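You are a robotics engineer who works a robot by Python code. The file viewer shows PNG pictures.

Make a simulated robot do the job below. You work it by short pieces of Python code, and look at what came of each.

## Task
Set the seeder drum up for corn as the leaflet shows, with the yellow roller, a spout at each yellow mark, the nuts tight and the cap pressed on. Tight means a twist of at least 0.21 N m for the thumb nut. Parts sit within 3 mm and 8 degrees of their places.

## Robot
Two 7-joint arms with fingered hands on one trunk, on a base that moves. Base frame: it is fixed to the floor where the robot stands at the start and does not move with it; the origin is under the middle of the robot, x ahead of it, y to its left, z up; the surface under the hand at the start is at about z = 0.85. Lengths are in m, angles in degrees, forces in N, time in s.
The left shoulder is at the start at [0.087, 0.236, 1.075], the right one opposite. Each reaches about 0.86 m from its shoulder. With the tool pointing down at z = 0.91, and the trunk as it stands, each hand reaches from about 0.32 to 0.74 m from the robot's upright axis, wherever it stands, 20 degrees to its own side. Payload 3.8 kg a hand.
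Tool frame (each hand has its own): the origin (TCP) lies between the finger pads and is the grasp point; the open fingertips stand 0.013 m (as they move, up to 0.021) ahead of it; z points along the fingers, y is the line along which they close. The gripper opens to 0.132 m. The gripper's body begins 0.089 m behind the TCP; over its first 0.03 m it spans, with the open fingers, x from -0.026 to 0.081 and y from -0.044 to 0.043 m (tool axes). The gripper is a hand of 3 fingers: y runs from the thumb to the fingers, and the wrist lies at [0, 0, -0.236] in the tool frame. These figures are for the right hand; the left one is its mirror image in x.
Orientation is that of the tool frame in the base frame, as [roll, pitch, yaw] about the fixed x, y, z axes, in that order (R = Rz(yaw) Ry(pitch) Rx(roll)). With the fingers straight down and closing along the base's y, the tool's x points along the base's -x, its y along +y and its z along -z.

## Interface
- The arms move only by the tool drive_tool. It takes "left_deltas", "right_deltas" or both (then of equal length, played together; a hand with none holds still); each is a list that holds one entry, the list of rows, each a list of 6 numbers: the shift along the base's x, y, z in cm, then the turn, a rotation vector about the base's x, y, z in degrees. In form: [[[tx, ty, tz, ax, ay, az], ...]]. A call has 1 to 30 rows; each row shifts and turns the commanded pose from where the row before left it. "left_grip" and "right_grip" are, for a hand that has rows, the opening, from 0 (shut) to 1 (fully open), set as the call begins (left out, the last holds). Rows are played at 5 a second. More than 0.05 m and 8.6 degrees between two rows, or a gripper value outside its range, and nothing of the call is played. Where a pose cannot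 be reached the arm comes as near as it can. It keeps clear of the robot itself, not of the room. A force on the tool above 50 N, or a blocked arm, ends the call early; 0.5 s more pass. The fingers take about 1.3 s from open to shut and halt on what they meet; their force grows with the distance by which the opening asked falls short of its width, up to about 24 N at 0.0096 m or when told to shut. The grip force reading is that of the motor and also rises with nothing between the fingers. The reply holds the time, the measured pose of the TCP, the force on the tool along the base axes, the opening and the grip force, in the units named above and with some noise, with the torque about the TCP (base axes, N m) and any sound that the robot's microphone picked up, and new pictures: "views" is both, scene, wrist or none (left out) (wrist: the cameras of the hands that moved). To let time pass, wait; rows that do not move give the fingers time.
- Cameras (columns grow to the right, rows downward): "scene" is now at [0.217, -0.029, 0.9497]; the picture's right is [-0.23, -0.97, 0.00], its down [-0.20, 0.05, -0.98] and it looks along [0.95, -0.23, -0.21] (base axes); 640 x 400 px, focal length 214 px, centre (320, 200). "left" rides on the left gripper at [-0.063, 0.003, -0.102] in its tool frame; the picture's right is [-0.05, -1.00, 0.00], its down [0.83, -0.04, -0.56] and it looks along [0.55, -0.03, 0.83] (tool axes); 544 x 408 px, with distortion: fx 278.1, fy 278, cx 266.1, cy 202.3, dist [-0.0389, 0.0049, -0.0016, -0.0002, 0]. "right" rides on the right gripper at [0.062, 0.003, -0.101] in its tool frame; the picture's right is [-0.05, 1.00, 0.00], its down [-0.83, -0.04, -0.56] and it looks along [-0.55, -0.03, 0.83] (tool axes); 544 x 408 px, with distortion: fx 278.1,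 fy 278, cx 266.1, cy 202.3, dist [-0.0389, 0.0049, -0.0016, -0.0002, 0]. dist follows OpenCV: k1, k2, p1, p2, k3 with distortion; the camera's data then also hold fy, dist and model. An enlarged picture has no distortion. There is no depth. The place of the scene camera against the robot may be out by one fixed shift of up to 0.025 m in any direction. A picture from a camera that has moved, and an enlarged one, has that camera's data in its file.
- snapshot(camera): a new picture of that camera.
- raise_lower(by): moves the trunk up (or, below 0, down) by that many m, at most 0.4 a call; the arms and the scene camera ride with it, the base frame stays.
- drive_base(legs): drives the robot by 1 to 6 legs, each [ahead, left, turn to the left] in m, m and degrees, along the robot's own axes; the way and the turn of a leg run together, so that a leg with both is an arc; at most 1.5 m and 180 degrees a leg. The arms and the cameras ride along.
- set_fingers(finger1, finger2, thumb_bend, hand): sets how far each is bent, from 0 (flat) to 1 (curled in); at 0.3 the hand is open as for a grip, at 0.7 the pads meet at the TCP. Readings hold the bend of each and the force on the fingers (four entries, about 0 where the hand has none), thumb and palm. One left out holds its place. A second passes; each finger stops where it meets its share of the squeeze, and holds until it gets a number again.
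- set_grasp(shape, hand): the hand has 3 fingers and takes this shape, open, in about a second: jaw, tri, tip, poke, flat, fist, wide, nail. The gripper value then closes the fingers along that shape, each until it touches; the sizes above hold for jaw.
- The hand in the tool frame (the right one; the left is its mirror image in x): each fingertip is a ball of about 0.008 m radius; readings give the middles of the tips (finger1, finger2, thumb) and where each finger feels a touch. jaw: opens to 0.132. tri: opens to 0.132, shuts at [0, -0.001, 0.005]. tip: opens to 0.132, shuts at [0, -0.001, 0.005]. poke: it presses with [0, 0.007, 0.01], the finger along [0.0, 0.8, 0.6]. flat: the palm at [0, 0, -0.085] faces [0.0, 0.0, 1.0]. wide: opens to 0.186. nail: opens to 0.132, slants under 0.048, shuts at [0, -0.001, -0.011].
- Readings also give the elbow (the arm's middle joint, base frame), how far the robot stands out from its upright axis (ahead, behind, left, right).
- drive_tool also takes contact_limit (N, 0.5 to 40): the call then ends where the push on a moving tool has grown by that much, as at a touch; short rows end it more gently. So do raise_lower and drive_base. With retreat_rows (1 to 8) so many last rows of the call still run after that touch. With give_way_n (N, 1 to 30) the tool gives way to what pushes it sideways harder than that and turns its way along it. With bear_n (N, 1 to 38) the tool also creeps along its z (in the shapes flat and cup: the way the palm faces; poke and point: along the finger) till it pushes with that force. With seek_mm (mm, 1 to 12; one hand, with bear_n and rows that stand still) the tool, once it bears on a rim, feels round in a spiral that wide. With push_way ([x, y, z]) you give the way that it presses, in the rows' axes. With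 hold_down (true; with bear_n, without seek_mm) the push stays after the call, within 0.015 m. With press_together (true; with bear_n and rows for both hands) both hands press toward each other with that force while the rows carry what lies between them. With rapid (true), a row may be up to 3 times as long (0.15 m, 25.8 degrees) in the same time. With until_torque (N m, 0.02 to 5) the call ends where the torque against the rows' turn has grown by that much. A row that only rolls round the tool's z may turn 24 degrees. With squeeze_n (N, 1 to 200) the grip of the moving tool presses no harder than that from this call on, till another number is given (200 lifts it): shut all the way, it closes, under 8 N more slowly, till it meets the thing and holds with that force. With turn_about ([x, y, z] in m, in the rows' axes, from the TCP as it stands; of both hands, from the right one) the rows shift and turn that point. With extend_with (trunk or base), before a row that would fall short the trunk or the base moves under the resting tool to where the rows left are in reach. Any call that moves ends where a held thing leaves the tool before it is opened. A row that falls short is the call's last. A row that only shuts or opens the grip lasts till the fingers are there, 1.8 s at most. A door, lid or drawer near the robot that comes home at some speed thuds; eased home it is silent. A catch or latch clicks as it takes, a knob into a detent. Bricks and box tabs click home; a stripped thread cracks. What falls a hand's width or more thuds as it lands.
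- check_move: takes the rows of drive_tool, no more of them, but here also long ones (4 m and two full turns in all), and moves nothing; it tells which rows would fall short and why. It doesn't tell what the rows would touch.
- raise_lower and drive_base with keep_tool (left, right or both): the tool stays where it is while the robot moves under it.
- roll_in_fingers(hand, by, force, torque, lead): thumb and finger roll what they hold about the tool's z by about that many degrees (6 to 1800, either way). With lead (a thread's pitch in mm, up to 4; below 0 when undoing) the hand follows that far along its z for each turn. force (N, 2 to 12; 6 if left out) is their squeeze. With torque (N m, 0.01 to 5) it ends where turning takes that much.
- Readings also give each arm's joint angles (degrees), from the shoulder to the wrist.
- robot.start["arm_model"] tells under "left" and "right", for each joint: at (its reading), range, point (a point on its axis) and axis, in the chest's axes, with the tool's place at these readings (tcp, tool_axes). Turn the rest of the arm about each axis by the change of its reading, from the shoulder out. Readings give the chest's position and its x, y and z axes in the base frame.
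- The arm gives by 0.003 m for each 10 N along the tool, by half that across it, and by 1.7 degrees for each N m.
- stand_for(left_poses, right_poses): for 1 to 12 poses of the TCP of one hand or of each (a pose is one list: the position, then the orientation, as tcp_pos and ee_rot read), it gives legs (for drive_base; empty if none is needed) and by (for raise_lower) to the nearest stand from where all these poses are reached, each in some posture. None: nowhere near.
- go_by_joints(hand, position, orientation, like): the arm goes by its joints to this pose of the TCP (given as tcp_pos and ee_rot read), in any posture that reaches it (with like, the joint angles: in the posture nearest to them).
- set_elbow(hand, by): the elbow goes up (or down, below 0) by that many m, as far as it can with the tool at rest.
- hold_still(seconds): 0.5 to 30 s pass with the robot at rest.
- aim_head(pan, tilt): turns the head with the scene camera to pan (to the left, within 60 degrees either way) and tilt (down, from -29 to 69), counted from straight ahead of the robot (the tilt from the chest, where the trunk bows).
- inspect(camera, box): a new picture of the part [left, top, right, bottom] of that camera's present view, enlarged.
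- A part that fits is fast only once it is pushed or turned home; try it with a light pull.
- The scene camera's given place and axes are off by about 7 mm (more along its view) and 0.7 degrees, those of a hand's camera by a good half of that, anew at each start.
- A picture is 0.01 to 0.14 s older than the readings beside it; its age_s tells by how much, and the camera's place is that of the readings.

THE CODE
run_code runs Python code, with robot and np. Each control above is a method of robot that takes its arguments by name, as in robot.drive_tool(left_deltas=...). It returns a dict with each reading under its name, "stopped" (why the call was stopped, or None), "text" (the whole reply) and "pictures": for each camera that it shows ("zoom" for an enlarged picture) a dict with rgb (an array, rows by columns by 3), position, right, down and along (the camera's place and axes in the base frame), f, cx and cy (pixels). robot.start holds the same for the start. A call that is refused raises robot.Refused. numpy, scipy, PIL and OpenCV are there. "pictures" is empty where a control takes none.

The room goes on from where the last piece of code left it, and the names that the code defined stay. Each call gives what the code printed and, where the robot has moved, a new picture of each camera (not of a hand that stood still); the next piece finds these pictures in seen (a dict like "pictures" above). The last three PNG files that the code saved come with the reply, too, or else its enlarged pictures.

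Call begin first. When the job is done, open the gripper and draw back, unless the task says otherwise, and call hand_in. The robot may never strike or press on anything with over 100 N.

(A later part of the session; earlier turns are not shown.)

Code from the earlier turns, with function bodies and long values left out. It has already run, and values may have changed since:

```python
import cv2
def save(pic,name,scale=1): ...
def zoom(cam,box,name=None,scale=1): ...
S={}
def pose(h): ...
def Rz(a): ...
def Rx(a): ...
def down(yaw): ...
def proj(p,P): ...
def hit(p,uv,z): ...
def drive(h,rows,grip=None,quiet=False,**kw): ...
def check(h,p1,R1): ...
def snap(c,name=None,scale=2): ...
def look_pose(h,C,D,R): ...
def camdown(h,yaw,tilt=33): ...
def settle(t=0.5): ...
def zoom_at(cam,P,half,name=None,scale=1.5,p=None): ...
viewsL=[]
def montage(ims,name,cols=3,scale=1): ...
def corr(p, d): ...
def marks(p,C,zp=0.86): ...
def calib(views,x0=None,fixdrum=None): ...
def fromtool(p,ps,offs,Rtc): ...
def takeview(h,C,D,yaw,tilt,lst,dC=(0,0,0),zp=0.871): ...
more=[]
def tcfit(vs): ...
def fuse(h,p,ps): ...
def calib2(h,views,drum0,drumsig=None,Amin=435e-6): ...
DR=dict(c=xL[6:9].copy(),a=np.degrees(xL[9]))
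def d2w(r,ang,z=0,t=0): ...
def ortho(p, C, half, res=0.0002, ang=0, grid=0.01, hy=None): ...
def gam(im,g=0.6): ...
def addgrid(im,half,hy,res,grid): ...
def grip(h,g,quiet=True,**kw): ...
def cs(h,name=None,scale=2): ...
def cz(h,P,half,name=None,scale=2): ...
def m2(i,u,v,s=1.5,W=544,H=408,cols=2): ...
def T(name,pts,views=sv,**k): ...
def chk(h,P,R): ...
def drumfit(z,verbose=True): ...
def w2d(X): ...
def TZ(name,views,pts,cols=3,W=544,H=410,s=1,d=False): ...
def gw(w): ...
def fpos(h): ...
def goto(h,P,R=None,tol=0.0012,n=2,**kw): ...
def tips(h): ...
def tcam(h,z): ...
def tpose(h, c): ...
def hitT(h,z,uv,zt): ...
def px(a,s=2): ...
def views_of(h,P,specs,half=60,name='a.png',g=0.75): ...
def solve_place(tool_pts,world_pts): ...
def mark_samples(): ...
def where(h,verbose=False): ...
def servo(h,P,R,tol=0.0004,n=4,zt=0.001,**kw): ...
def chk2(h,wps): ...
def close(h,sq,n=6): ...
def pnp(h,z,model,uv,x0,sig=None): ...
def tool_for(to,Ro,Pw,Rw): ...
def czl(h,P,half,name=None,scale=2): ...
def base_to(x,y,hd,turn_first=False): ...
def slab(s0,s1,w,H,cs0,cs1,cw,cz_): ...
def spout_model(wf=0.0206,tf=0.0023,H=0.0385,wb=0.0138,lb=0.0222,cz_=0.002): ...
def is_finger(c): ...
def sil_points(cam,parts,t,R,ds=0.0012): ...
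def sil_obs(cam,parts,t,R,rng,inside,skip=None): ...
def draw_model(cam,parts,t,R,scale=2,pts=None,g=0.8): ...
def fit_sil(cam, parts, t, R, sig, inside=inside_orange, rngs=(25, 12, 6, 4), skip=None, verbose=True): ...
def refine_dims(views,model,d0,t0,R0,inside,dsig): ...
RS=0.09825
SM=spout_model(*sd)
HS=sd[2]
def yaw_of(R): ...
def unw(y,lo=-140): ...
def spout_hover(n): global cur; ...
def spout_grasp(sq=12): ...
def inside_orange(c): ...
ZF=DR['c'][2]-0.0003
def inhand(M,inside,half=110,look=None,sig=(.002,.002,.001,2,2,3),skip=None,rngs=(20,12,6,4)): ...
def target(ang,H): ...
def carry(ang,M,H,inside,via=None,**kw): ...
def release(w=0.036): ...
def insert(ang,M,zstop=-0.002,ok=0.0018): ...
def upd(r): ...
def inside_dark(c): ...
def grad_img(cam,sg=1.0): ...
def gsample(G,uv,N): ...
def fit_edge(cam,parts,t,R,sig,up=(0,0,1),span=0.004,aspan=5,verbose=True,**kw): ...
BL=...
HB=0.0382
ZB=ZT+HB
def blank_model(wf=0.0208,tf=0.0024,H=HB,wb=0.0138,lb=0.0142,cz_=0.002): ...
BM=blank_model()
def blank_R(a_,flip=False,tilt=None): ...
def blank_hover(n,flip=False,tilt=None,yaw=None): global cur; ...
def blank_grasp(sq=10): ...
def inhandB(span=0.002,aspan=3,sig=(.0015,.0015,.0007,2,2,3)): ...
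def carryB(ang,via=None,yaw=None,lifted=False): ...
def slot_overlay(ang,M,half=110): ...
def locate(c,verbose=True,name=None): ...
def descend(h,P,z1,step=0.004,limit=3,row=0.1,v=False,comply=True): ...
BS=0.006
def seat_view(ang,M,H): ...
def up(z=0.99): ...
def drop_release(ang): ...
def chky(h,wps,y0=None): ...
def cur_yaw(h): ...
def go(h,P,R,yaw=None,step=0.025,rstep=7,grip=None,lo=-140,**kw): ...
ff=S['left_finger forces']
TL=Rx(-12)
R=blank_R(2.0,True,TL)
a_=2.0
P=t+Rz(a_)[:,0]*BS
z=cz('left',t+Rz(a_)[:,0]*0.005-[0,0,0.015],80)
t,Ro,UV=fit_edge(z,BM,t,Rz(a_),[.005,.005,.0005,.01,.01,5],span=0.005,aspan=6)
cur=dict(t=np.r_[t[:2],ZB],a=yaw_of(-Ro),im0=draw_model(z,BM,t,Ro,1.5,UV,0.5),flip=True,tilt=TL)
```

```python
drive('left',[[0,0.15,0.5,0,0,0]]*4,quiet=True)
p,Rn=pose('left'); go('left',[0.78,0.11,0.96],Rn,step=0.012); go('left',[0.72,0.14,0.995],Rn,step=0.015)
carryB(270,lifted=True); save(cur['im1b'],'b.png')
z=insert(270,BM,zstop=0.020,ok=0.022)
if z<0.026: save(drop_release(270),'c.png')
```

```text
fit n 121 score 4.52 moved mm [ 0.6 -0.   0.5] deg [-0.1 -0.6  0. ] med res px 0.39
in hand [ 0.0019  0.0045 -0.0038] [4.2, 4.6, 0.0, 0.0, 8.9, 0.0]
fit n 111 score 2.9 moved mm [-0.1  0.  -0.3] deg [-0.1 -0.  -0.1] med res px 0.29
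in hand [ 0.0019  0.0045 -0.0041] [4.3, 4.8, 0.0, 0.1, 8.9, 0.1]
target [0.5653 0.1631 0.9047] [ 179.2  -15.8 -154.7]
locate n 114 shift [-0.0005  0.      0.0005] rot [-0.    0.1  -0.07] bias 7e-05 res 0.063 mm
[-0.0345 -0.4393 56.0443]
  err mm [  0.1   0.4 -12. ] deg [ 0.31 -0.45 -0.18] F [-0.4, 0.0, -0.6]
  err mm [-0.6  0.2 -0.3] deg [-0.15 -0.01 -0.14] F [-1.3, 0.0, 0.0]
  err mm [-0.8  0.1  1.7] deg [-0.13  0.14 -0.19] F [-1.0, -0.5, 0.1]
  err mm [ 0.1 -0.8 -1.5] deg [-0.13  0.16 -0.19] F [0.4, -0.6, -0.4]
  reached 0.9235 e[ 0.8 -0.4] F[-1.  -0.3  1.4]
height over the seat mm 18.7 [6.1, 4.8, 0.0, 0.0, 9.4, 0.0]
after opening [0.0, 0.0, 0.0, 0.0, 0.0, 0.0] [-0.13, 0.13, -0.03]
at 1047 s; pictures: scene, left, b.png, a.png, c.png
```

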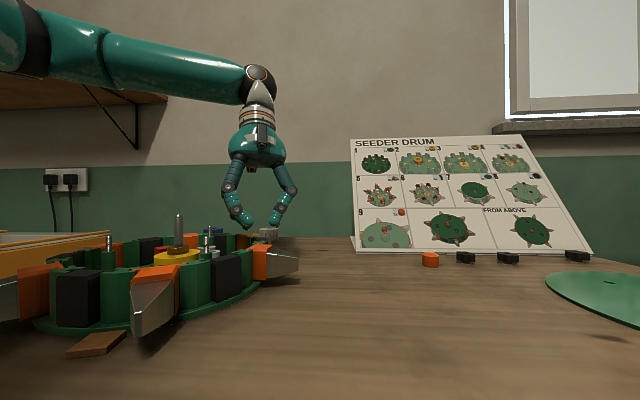

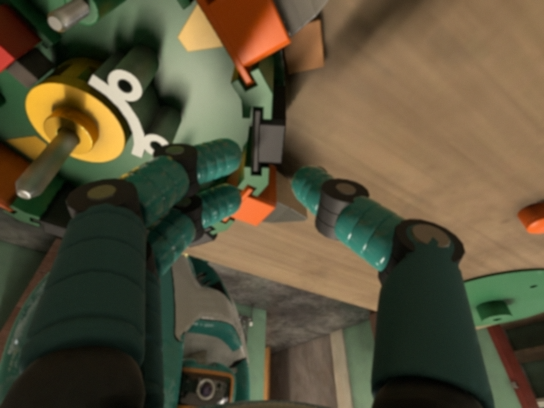

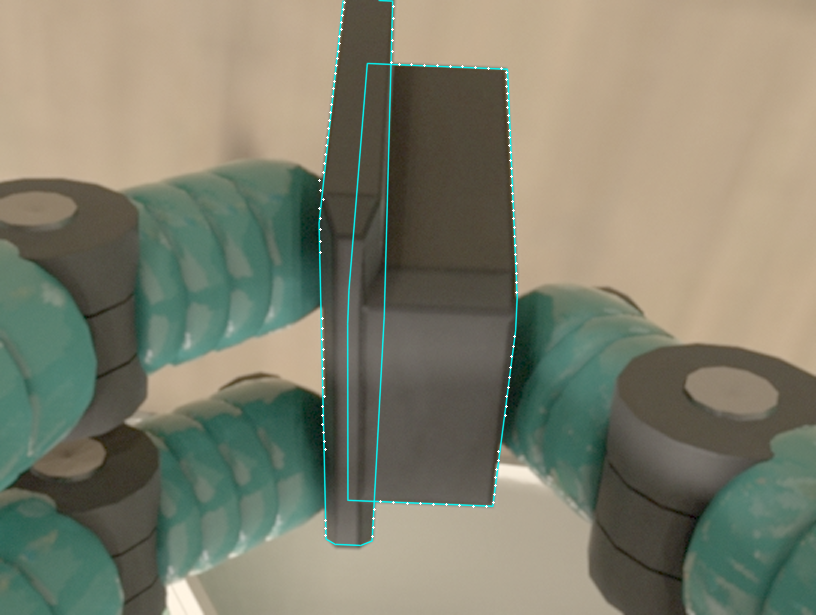

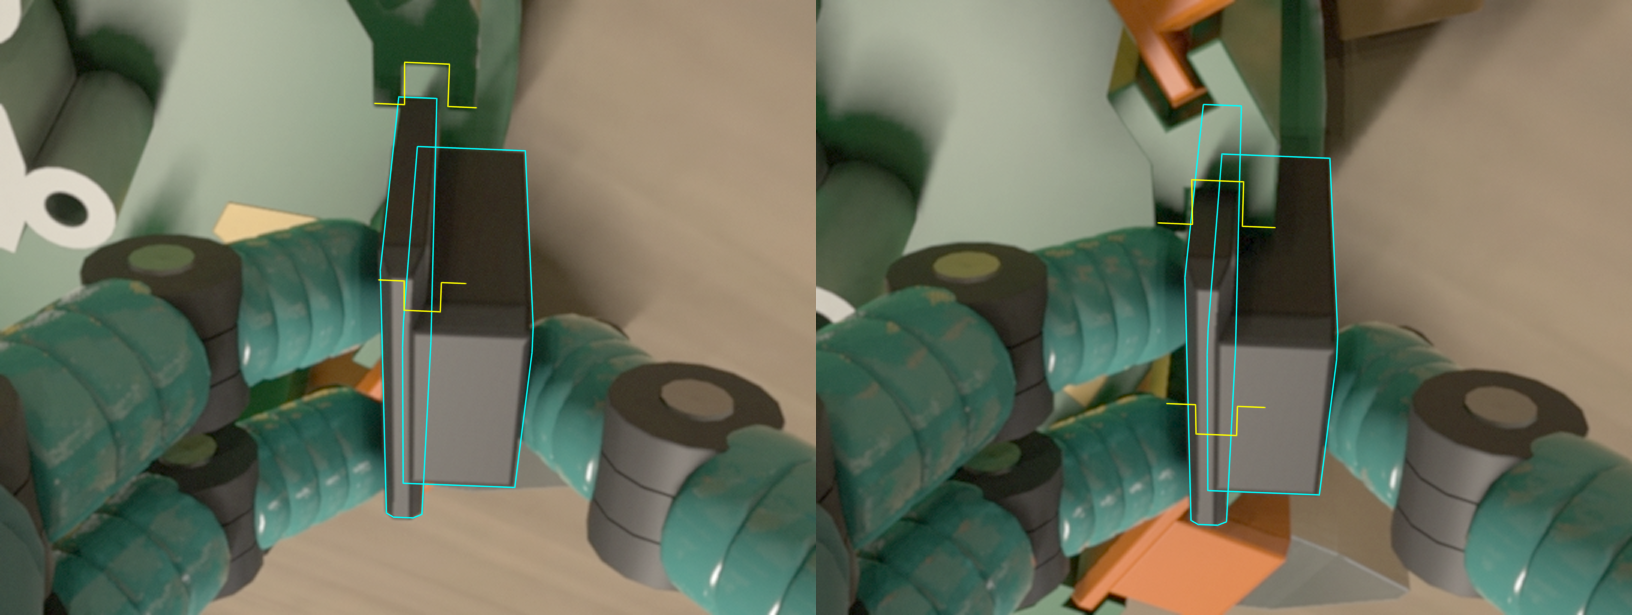

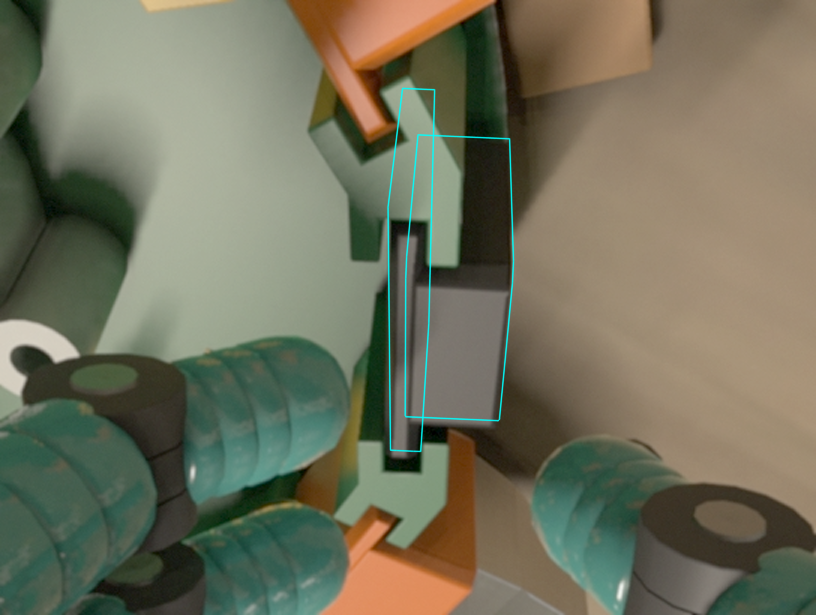

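```python
up(1.0); grip('left',1.0)
R=camdown('left',0,25); go('left',look_pose('left',d2w(0,0,0.02),0.29,R),R); settle()
z=czl('left',d2w(0,0,0.02),200); drumfit(cz('left',d2w(0,0,0.02),160))
im=cv2.resize(gam(z['rgb'],0.7),None,fx=2.5,fy=2.5,interpolation=cv2.INTER_CUBIC)
for k in range(12):
    M,H=(SM,HS) if k%2==0 else (BM,HB); Pw=d2w(RS,30*k); Pw[2]=ZF+H
    for v in M:
        top=v[v[:,2]>-1e-6]; u=(proj(z,top@Rz(DR['a']+30*k).T+Pw)+.5)*2.5-.5
        cv2.polylines(im,[np.round(cv2.convexHull(u.astype(np.float32))*16).astype(np.int32)],True,(0,255,255),1,cv2.LINE_AA,4)
save(im,'a.png'); zoom('scene',[0,190,300,378],'b.png',2)
```

```text
drum [0.5193 0.2533] 26.44 0.08798 8 rms 0.00717
at 1053 s; pictures: scene, left, a.png, b.png
```

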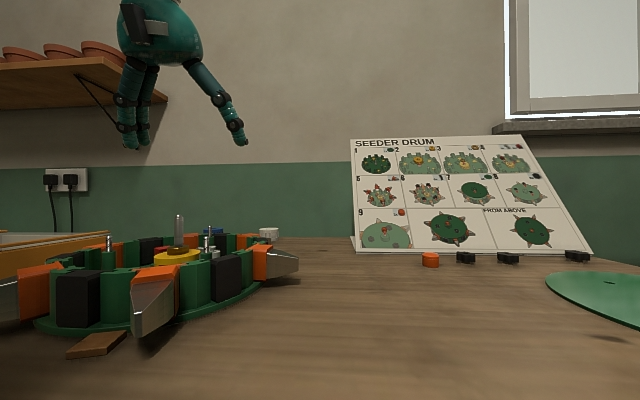

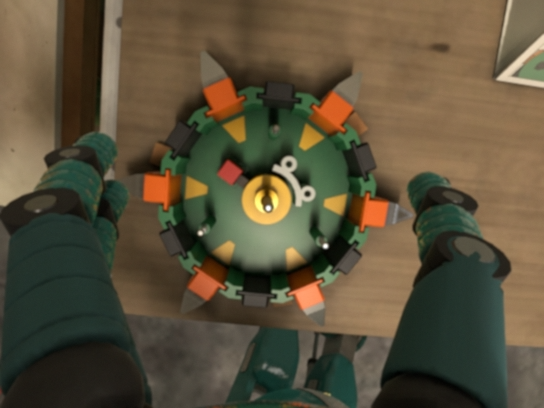

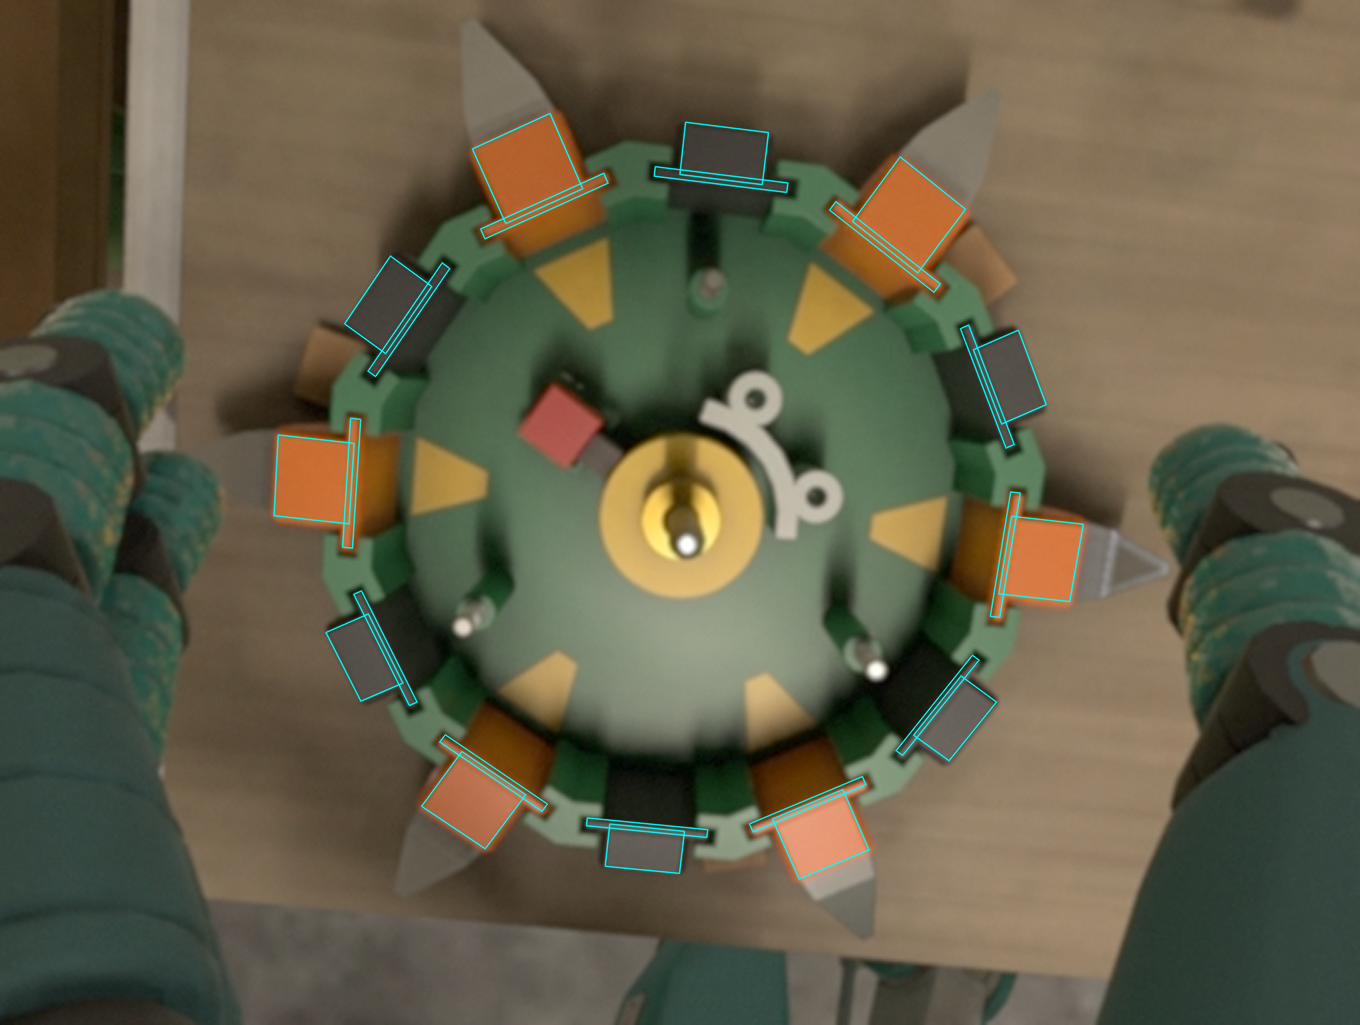

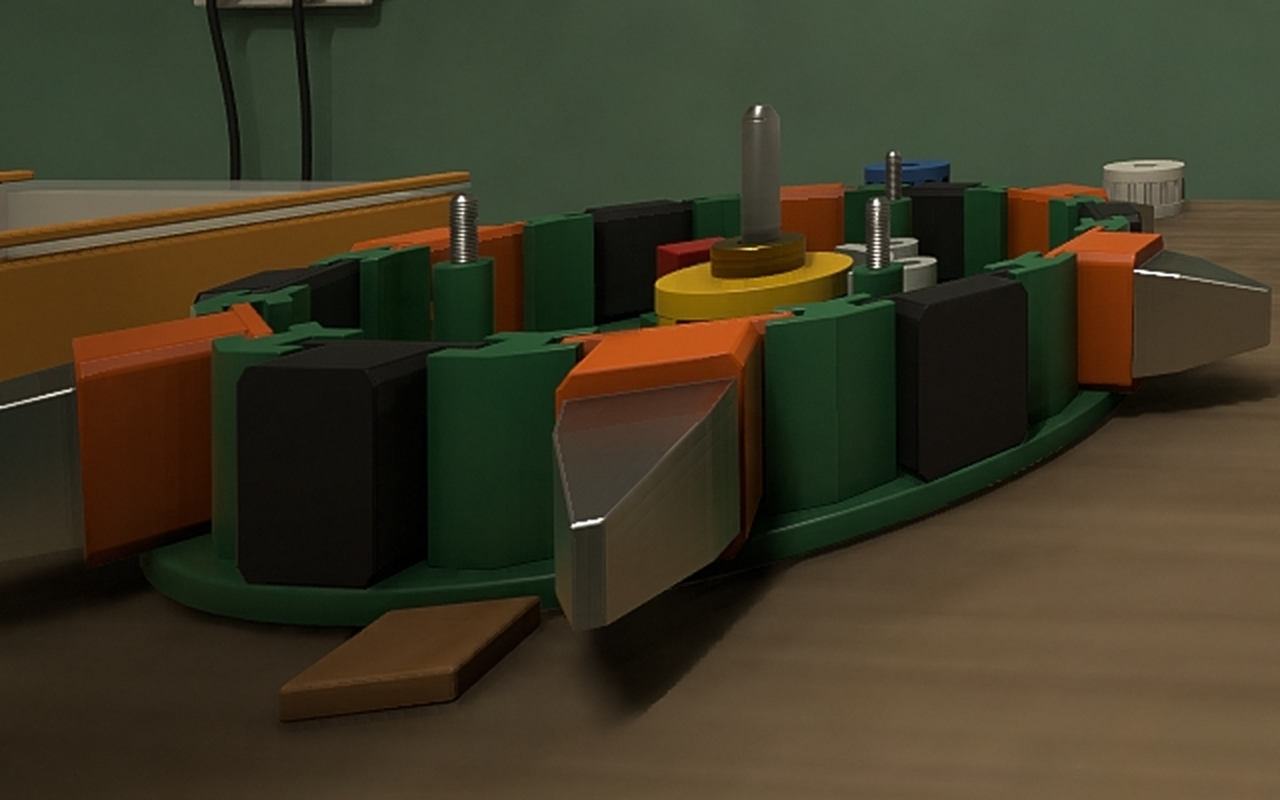

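```python
robot.aim_head(pan=60,tilt=10)
z=zoom_at('scene',d2w(0.11,120,0.025),70,'a.png',2)
```

```text
at 1054 s; pictures: scene, a.png
```

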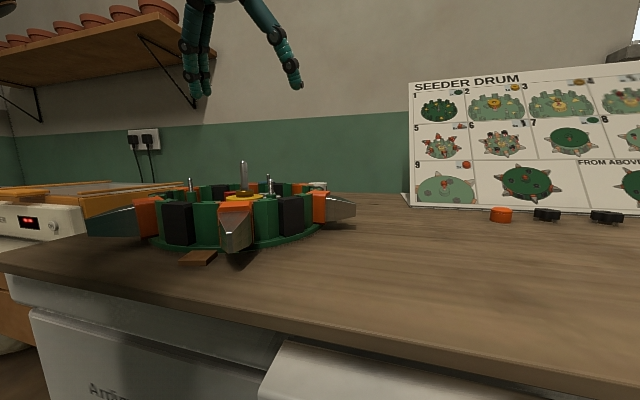

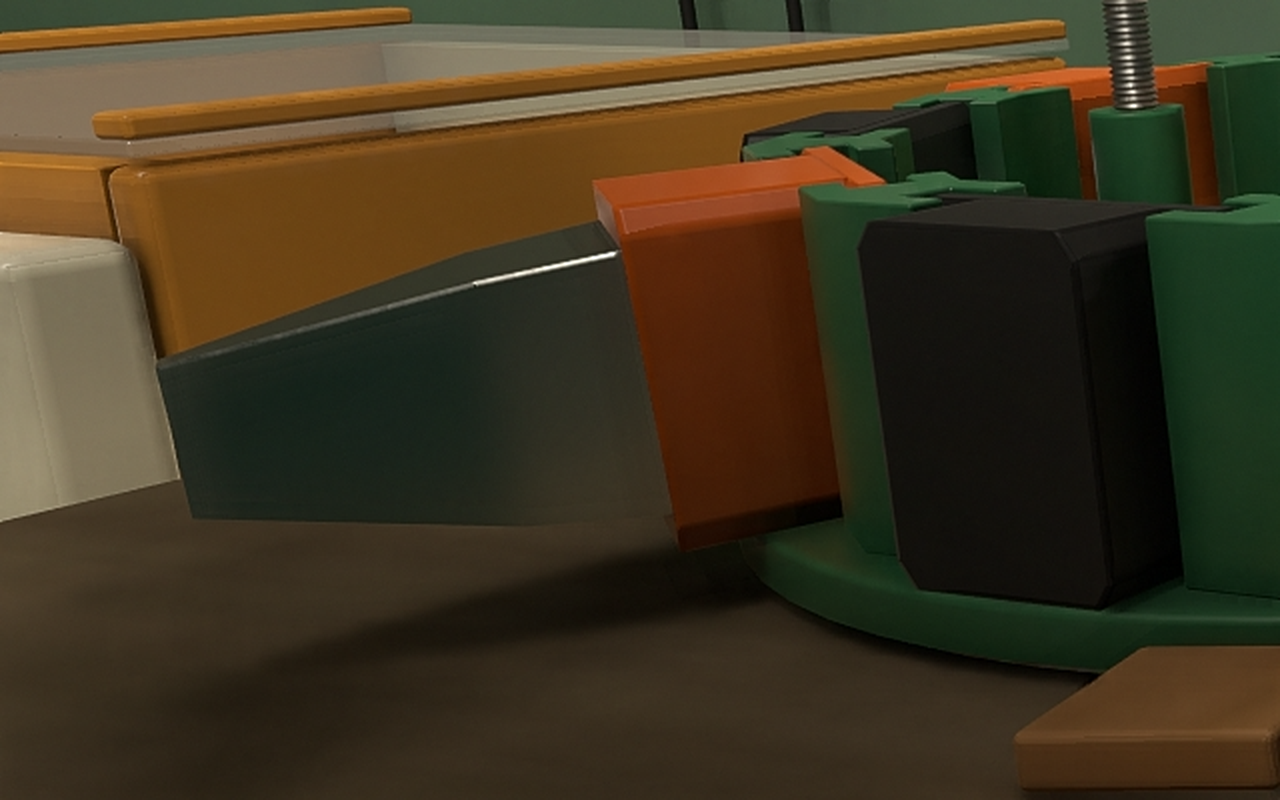

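```python
go('left',[0.52,0.30,1.05],down(0))
base_to(0.035,-0.06,-24)
robot.aim_head(pan=30,tilt=8)
CP=np.array([0.45,-0.29,0.885])
print(chk2('left',[([0.5,0.05,1.03],down(0)),([0.47,-0.29,1.03],camdown('left',0,25)),([0.45,-0.29,0.885],down(0))]))
go('left',[0.50,0.05,1.03],down(0))
go('left',[0.475,-0.28,1.02],camdown('left',0,25)); settle(); cv1=cs('left','a.png')
```

```text
None [0.0328, -0.0606, -24.0] [0.4556, 0.1963, 1.0516] [0.2224, -0.4832, 1.0802]
every row is in reach
at 1068 s; pictures: scene, right, left, a.png
```

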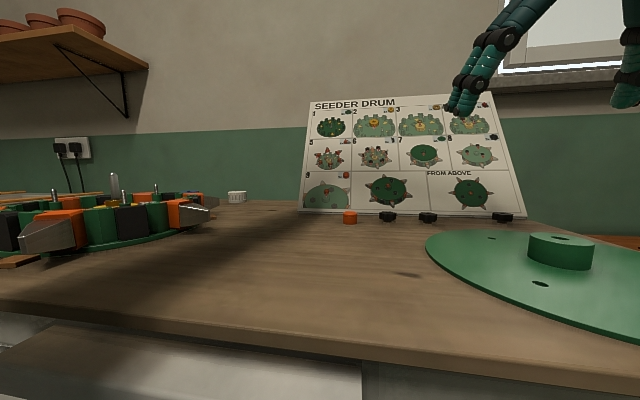

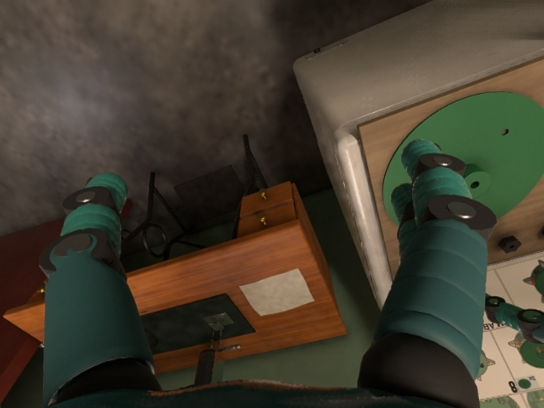

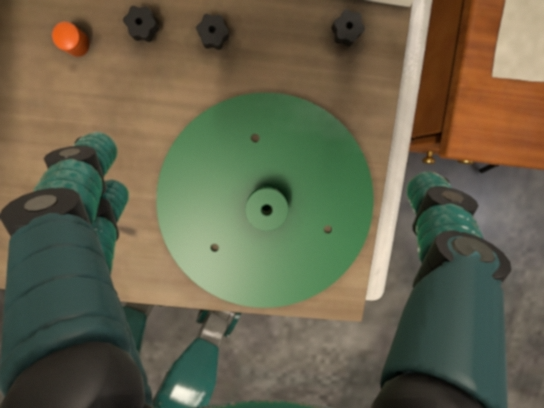

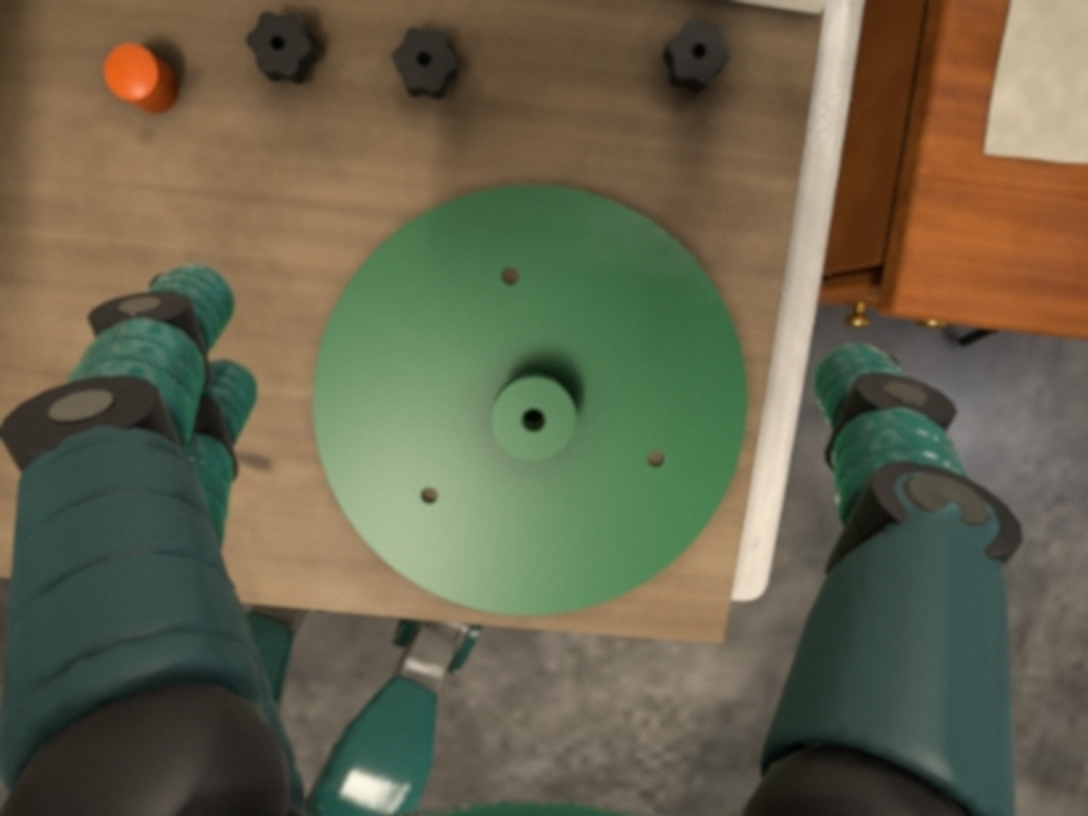

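```python
CP=hit(cv1,px([534,419]),0.886); print(CP)
cv=[]
for yaw,tilt,D in [(0,30,0.22),(0,0,0.22),(70,0,0.22)]:
    R=camdown('left',yaw,tilt); go('left',look_pose('left',CP-[0,0,0.01],D,R),R); settle(); cv.append(cz('left',CP-[0,0,0.01],135))
montage([gam(o['rgb'],0.8) for o in cv],'a.png',2,1.5)
zoom_at('scene',CP-[0,0,0.01],70,'b.png',1.5)
```

```text
[ 0.4411 -0.2868  0.886 ]
at 1074 s; pictures: scene, left, a.png, b.png
```

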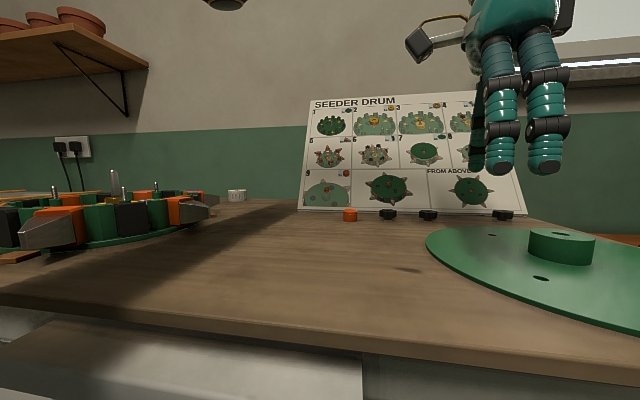

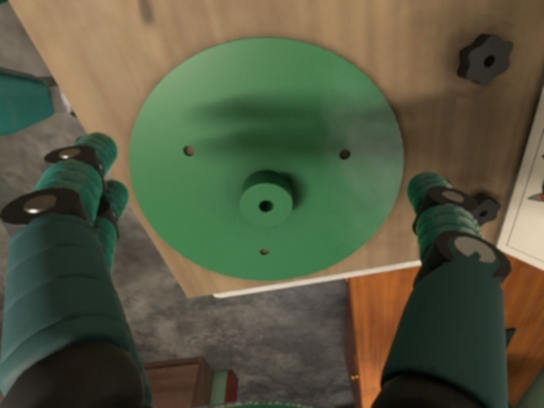

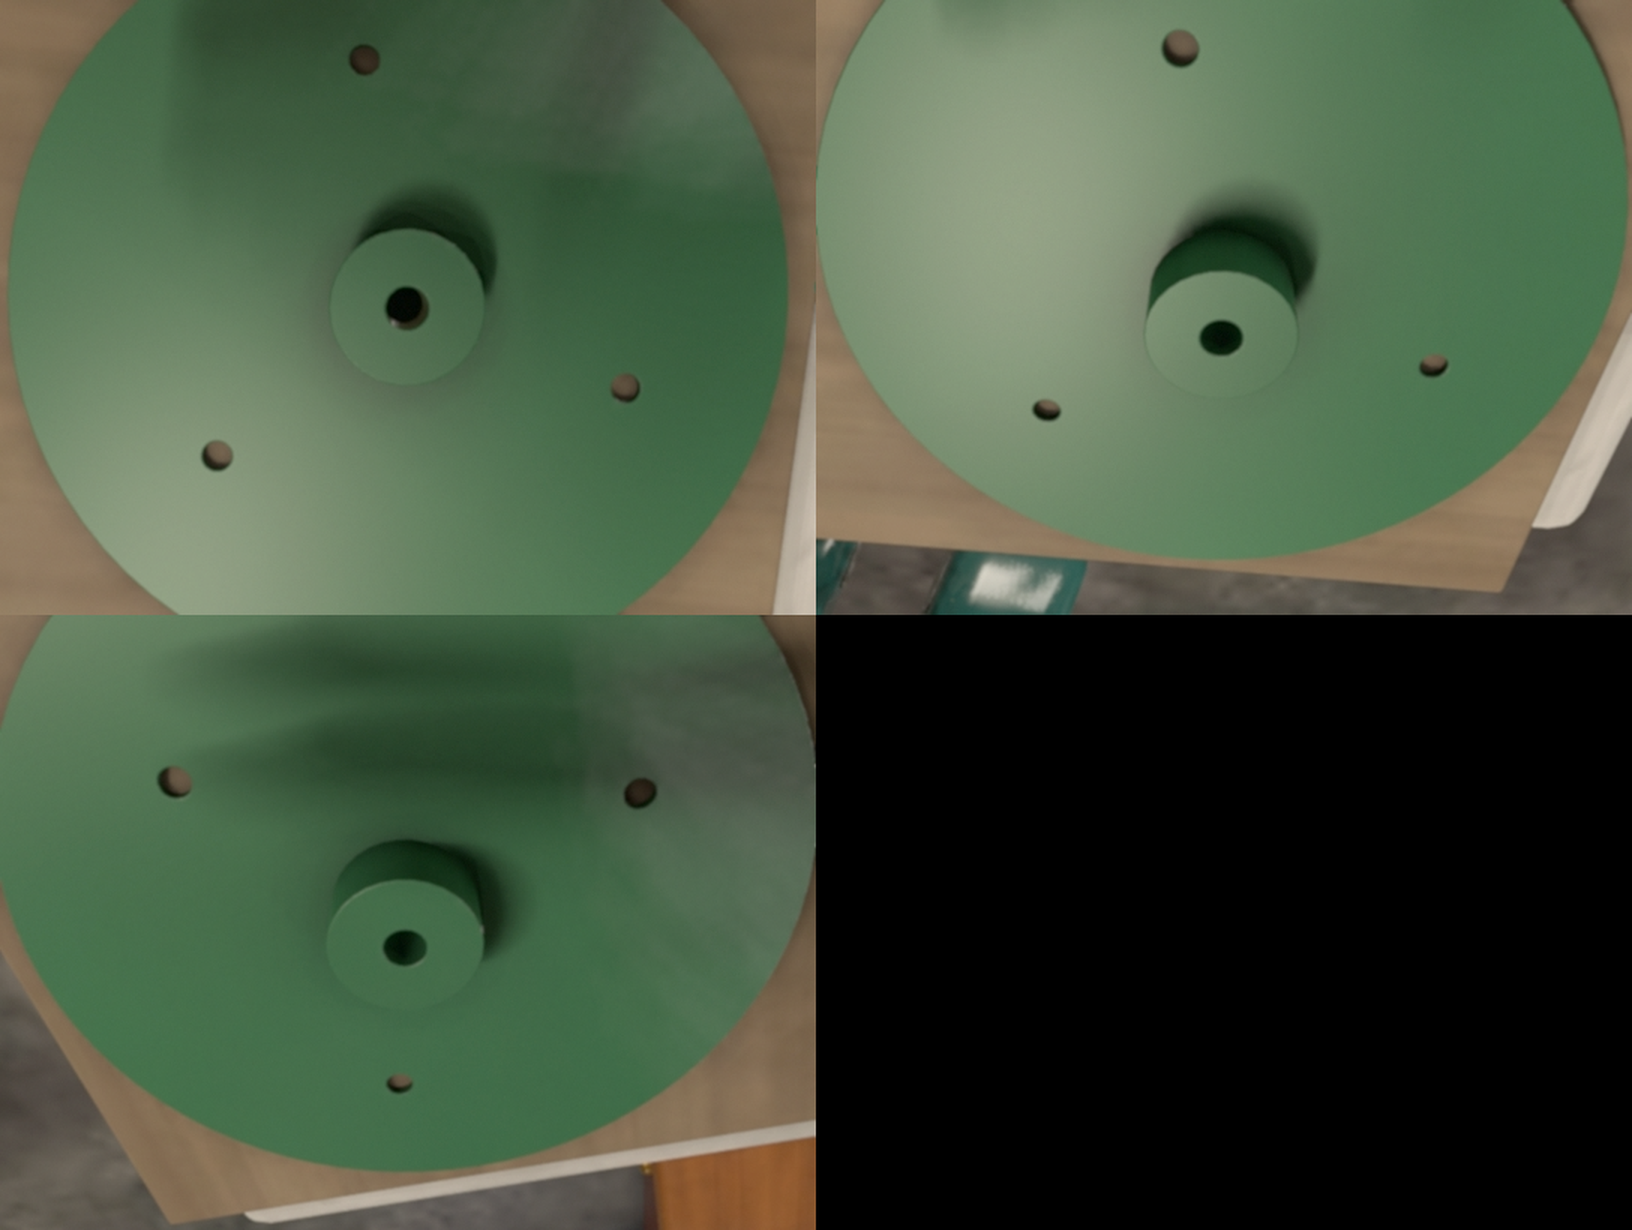

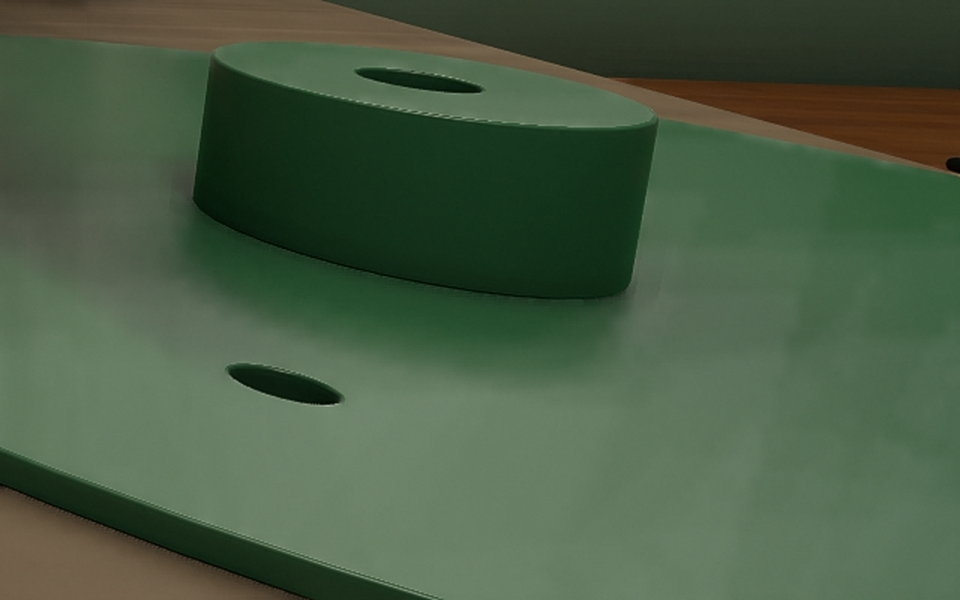

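```python
k=dict(cols=2,s=1.5)
CP=TZ('hub',cv,[(0,407,308),(1,1221,338),(2,405,948)],**k)
hs=np.array([TZ('h',cv,[(0,364,59),(1,1180,48),(2,640,793)],**k),TZ('h',cv,[(0,217,455),(1,1047,410),(2,175,782)],**k),TZ('h',cv,[(0,625,388),(1,1433,365),(2,399,1083)],**k)])
print(hs.mean(0),[(round(np.linalg.norm((h-hs.mean(0))[:2]),4),round(np.degrees(np.arctan2(*(h-hs.mean(0))[[1,0]])),2)) for h in hs])
q=hit(cv[0],px([[331,306],[485,306],[385,308],[429,308]],1.5),CP[2]); print('hub d',np.linalg.norm(q[0]-q[1]),'bore',np.linalg.norm(q[2]-q[3]))
q=hit(cv[0],px([[202,455],[233,455],[9,290],[788,290]],1.5),hs[0,2]); print('hole d',np.linalg.norm(q[0]-q[1]),'disc',np.linalg.norm(q[2]-q[3]))
ims=[ortho(v['c'],d2w(0.068,a,0.0562),0.008,0.00005,DR['a']+a,0).astype(float) for a in (330,90,210) for v in viewsL+more[:5]]
n=len(ims)//3; montage([addgrid(np.mean(ims[i*n:(i+1)*n],0).astype(np.uint8),0.008,0.008,0.00005,0.001) for i in range(3)],'a.png',3,1.5)
```

```text
hub [ 0.441  -0.286   0.8901]  [-0.7  1.1 -0.1 -0.9  0.6  0.9]
h [ 0.5074 -0.2724  0.8682]  [-0.4  1.6 -0.4 -0.9  1.1  0.8]
h [ 0.3964 -0.2354  0.8681]  [-0.6  1.1 -0.4 -0.9  0.7  1. ]
h [ 0.4196 -0.3498  0.8678]  [-0.8  1.2  0.1 -0.5  0.9  0.5]
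[ 0.4411 -0.2859  0.868 ] [(np.float64(0.0676), np.float64(11.51)), (np.float64(0.0675), np.float64(131.55)), (np.float64(0.0675), np.float64(-108.58))]
hub d 0.03900165691551548 bore 0.011144347158067947
hole d 0.008665793984369176 disc 0.21749074504627167
at 1074 s; pictures: a.png
```

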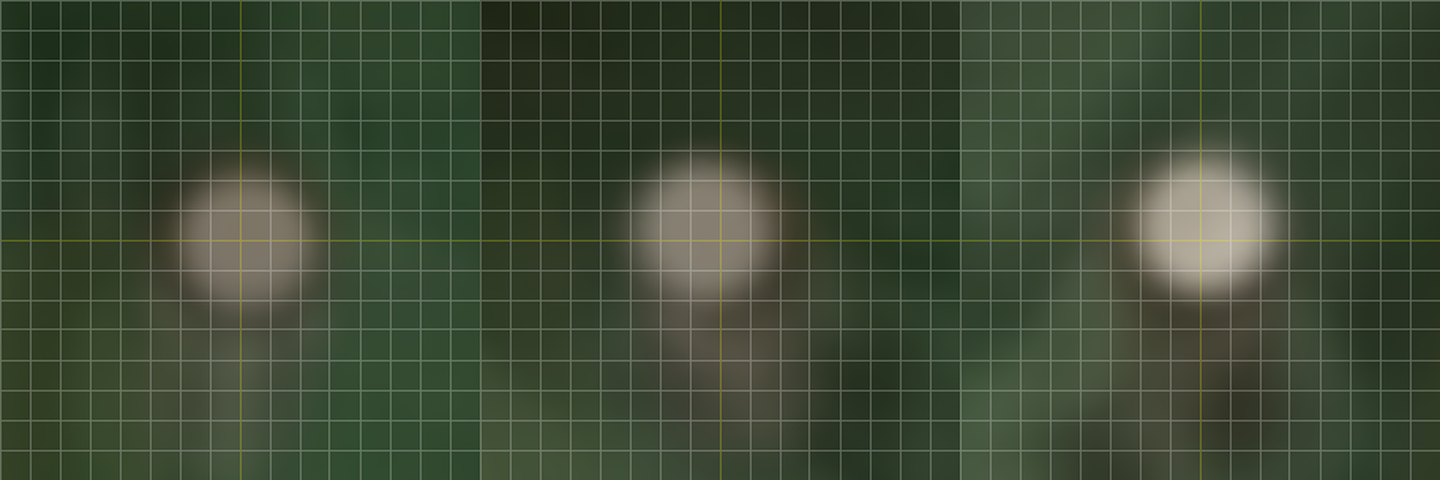

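```python
R=down(41.5); off=R@np.array([0,0.0012,0])
go('left',[CP[0]-off[0],CP[1]-off[1],0.93],R,grip=gw(0.056))
goto('left',[CP[0]-off[0],CP[1]-off[1],0.906],R,tol=0.001)
r=drive('left',[[0,0,-0.22,0,0,0]]*8,contact_limit=3); settle(); f=fpos('left'); print(f)
d=np.array([CP[0]-off[0],CP[1]-off[1],0.8838])-f; r=drive('left',[list(d*100/3)+[0,0,0]]*3,contact_limit=3); settle(); print(fpos('left'),S['left_mean force'])
close('left',20)
z1=cs('left'); Pz=tpose('left',z1)[0]; print(Pz)
r=drive('left',[[0,0,0.3,0,0,0]]*8); settle(1.0); print(S['left_mean force'],S['left_finger forces'],S['left_wrist_torque'])
z2=cs('left','a.png'); zoom_at('scene',CP,120,'b.png',1.5)
```

```text
t=1078.5 left p=[ 0.4418 -0.287   0.9068] e=[-179.8, -0.2, -138.8] F=[-0.2, 0.3, 0.1] T=[0.05, -0.01, 0.01] w=0.0556 g=0.0 stop=None
t=1080.6 left p=[ 0.4424 -0.2867  0.8883] e=[-179.8, -0.2, -138.7] F=[-0.3, 0.2, -0.3] T=[0.01, 0.0, 0.01] w=0.0556 g=0.1 stop=None
[ 0.4418 -0.2871  0.8884]
t=1082.0 left p=[ 0.4409 -0.2864  0.8849] e=[-179.8, -0.2, -138.7] F=[-0.6, -0.1, 0.2] T=[0.02, 0.0, -0.01] w=0.0556 g=0.1 stop=None
[ 0.4415 -0.2861  0.8844] [-0.24, 0.17, 0.27]
closed w 0.0321 g 20.2 [9.1, 8.8, 0.0, 0.0, 17.7, 0.0] [-0.0122  0.0225  0.0044  0.0116  0.0237  0.0052  0.0006 -0.0251  0.0044] F [-0.2, 0.3, 0.0]
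[ 0.4414 -0.2857  0.8841]
t=1087.4 left p=[ 0.4417 -0.287   0.9087] e=[-179.8, -0.2, -138.7] F=[0.3, -0.1, -1.8] T=[0.02, 0.01, -0.01] w=0.0317 g=19.7 stop=None
[0.18, 0.17, -2.13] [9.2, 8.7, 0.1, 0.0, 17.7, 0.0] [-0.01, 0.0, -0.01]
at 1088 s; pictures: scene, left, a.png, b.png
```

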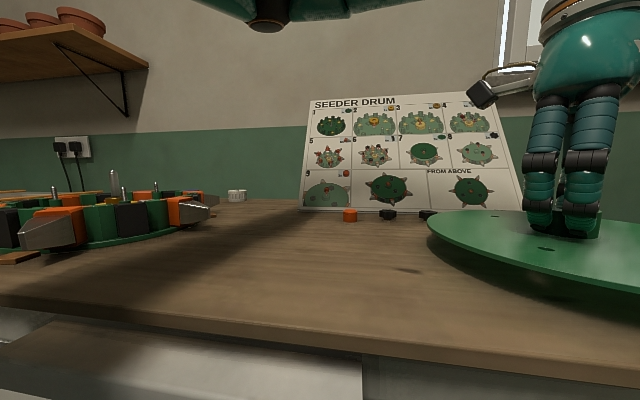

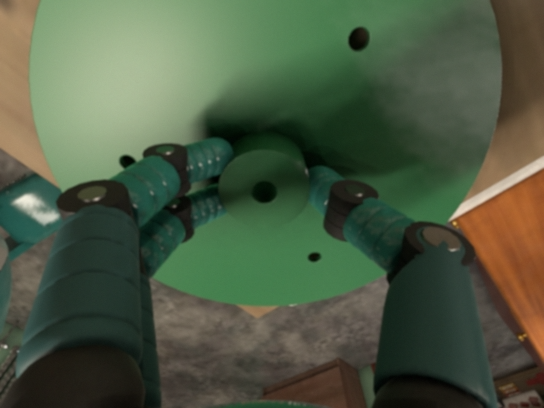

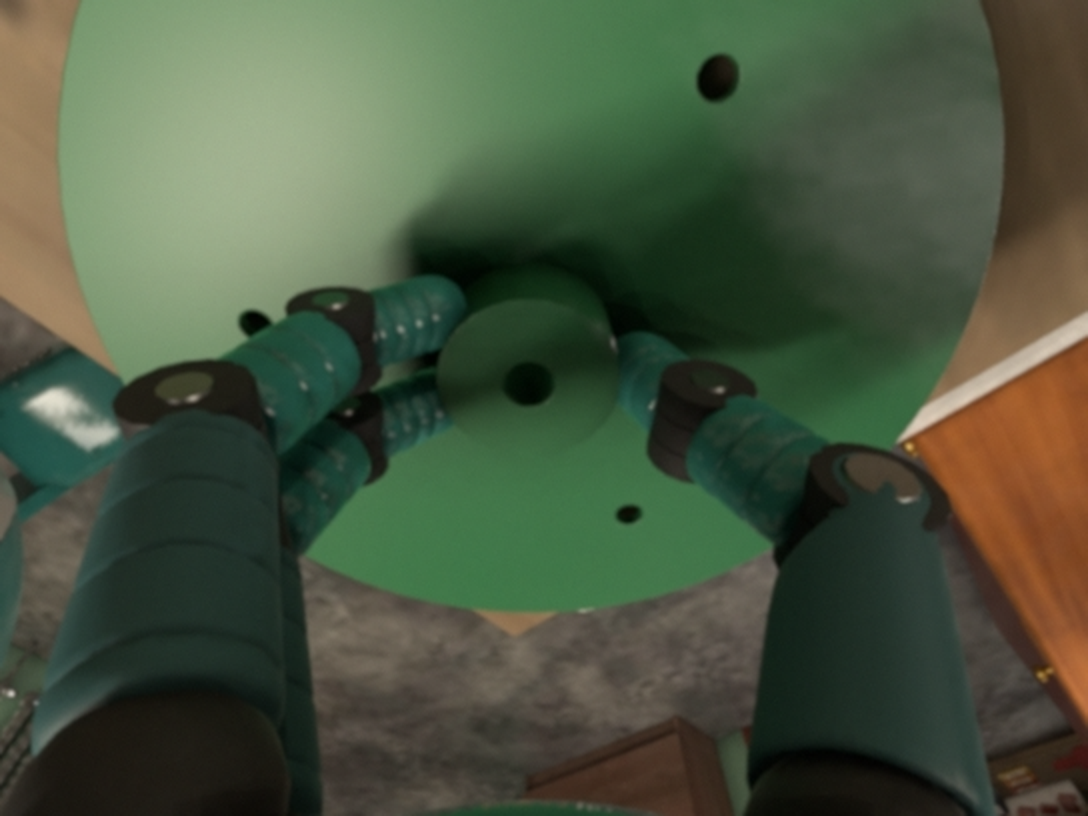

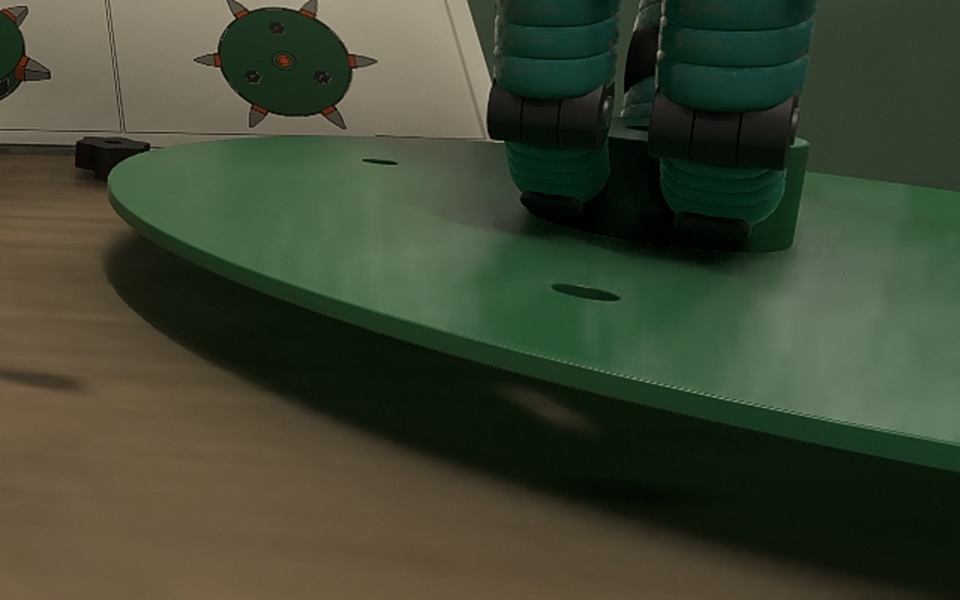

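```python
go('left',[0.445,-0.27,1.0],down(41.5),step=0.012)
go('left',[DR['c'][0],DR['c'][1],1.0],down(26.6),step=0.018); settle(1.0)
print(S['left_finger forces'],S['left_mean force'])
zc=cs('left')
za=cz('left',pose('left')[0]+down(26.6)@np.array([-0.058,-0.034,0.016]),46); zb=cz('left',pose('left')[0]+down(26.6)@np.array([0.0,0.0,-0.006]),46)
zd=cz('left',pose('left')[0]+down(26.6)@np.array([0.058,-0.034,0.016]),46); ze=cz('left',pose('left')[0]+down(26.6)@np.array([0.0,0.067,0.016]),46)
montage([gam(o['rgb'],.6) for o in (za,zb,zd,ze)],'a.png',2)
```

```text
[9.6, 9.1, 0.0, 0.0, 17.2, 0.0] [0.18, -0.05, -2.4]
at 1098 s; pictures: scene, left, a.png
```

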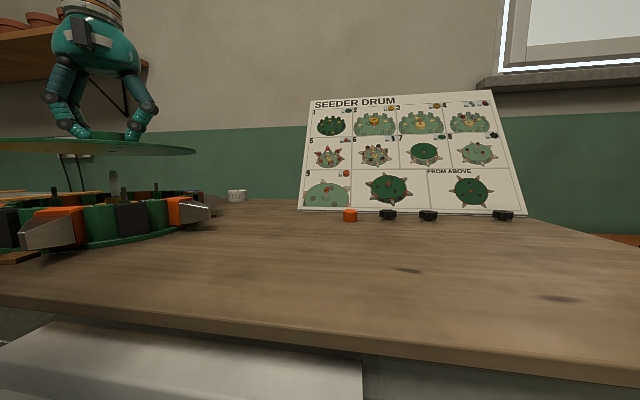

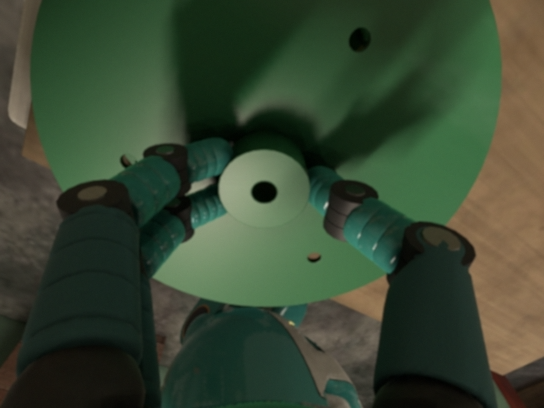

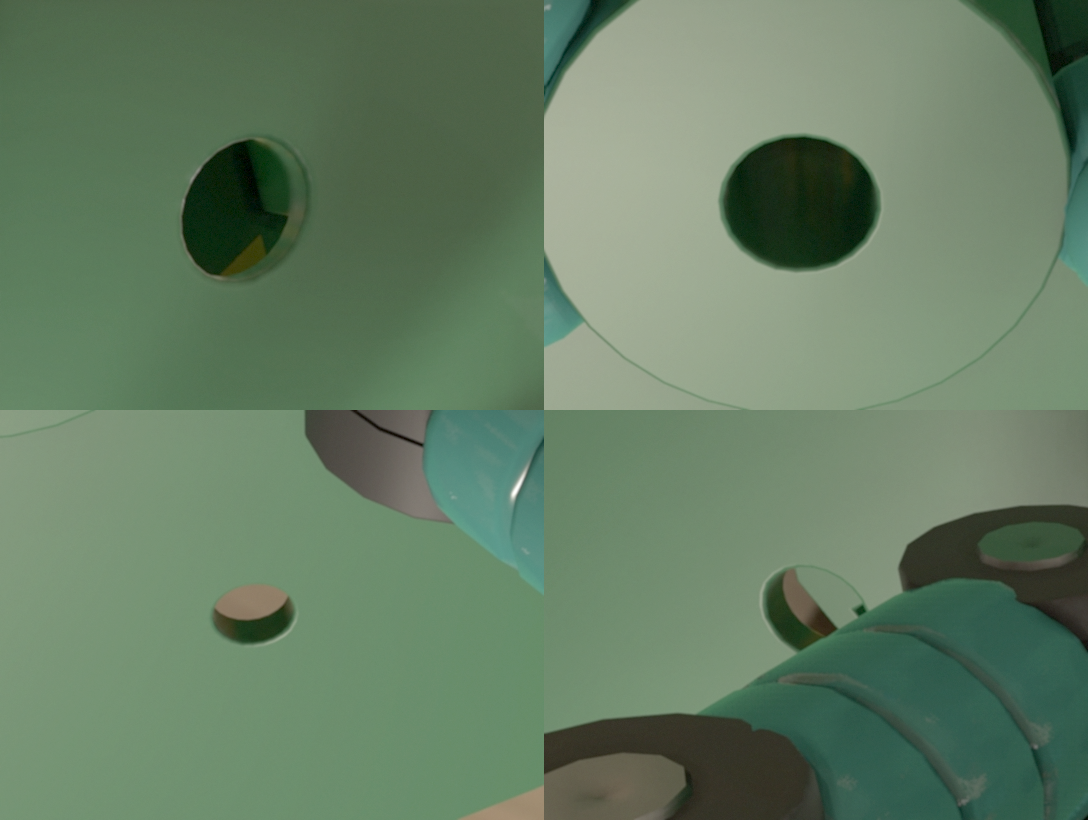

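```python
for nm,z,uv,zt in [('a',za,(245,209),0.016),('b',zb,(256,203),-0.006),('d',zd,(254,204),0.016),('e',ze,(269,199),0.016)]:
    print(nm,hitT('left',z,uv,zt).round(4))
print(pose('left')[0],fpos('left'))
c=cs('left','now.png')
```

```text
a [-0.0578 -0.0332  0.016 ]
b [-0.0003  0.0007 -0.006 ]
d [ 0.0581 -0.0328  0.016 ]
e [-0.0009  0.0672  0.016 ]
[0.5238 0.2547 1.0009] [0.5235 0.2552 1.0009]
at 1098 s; pictures: now.png
```

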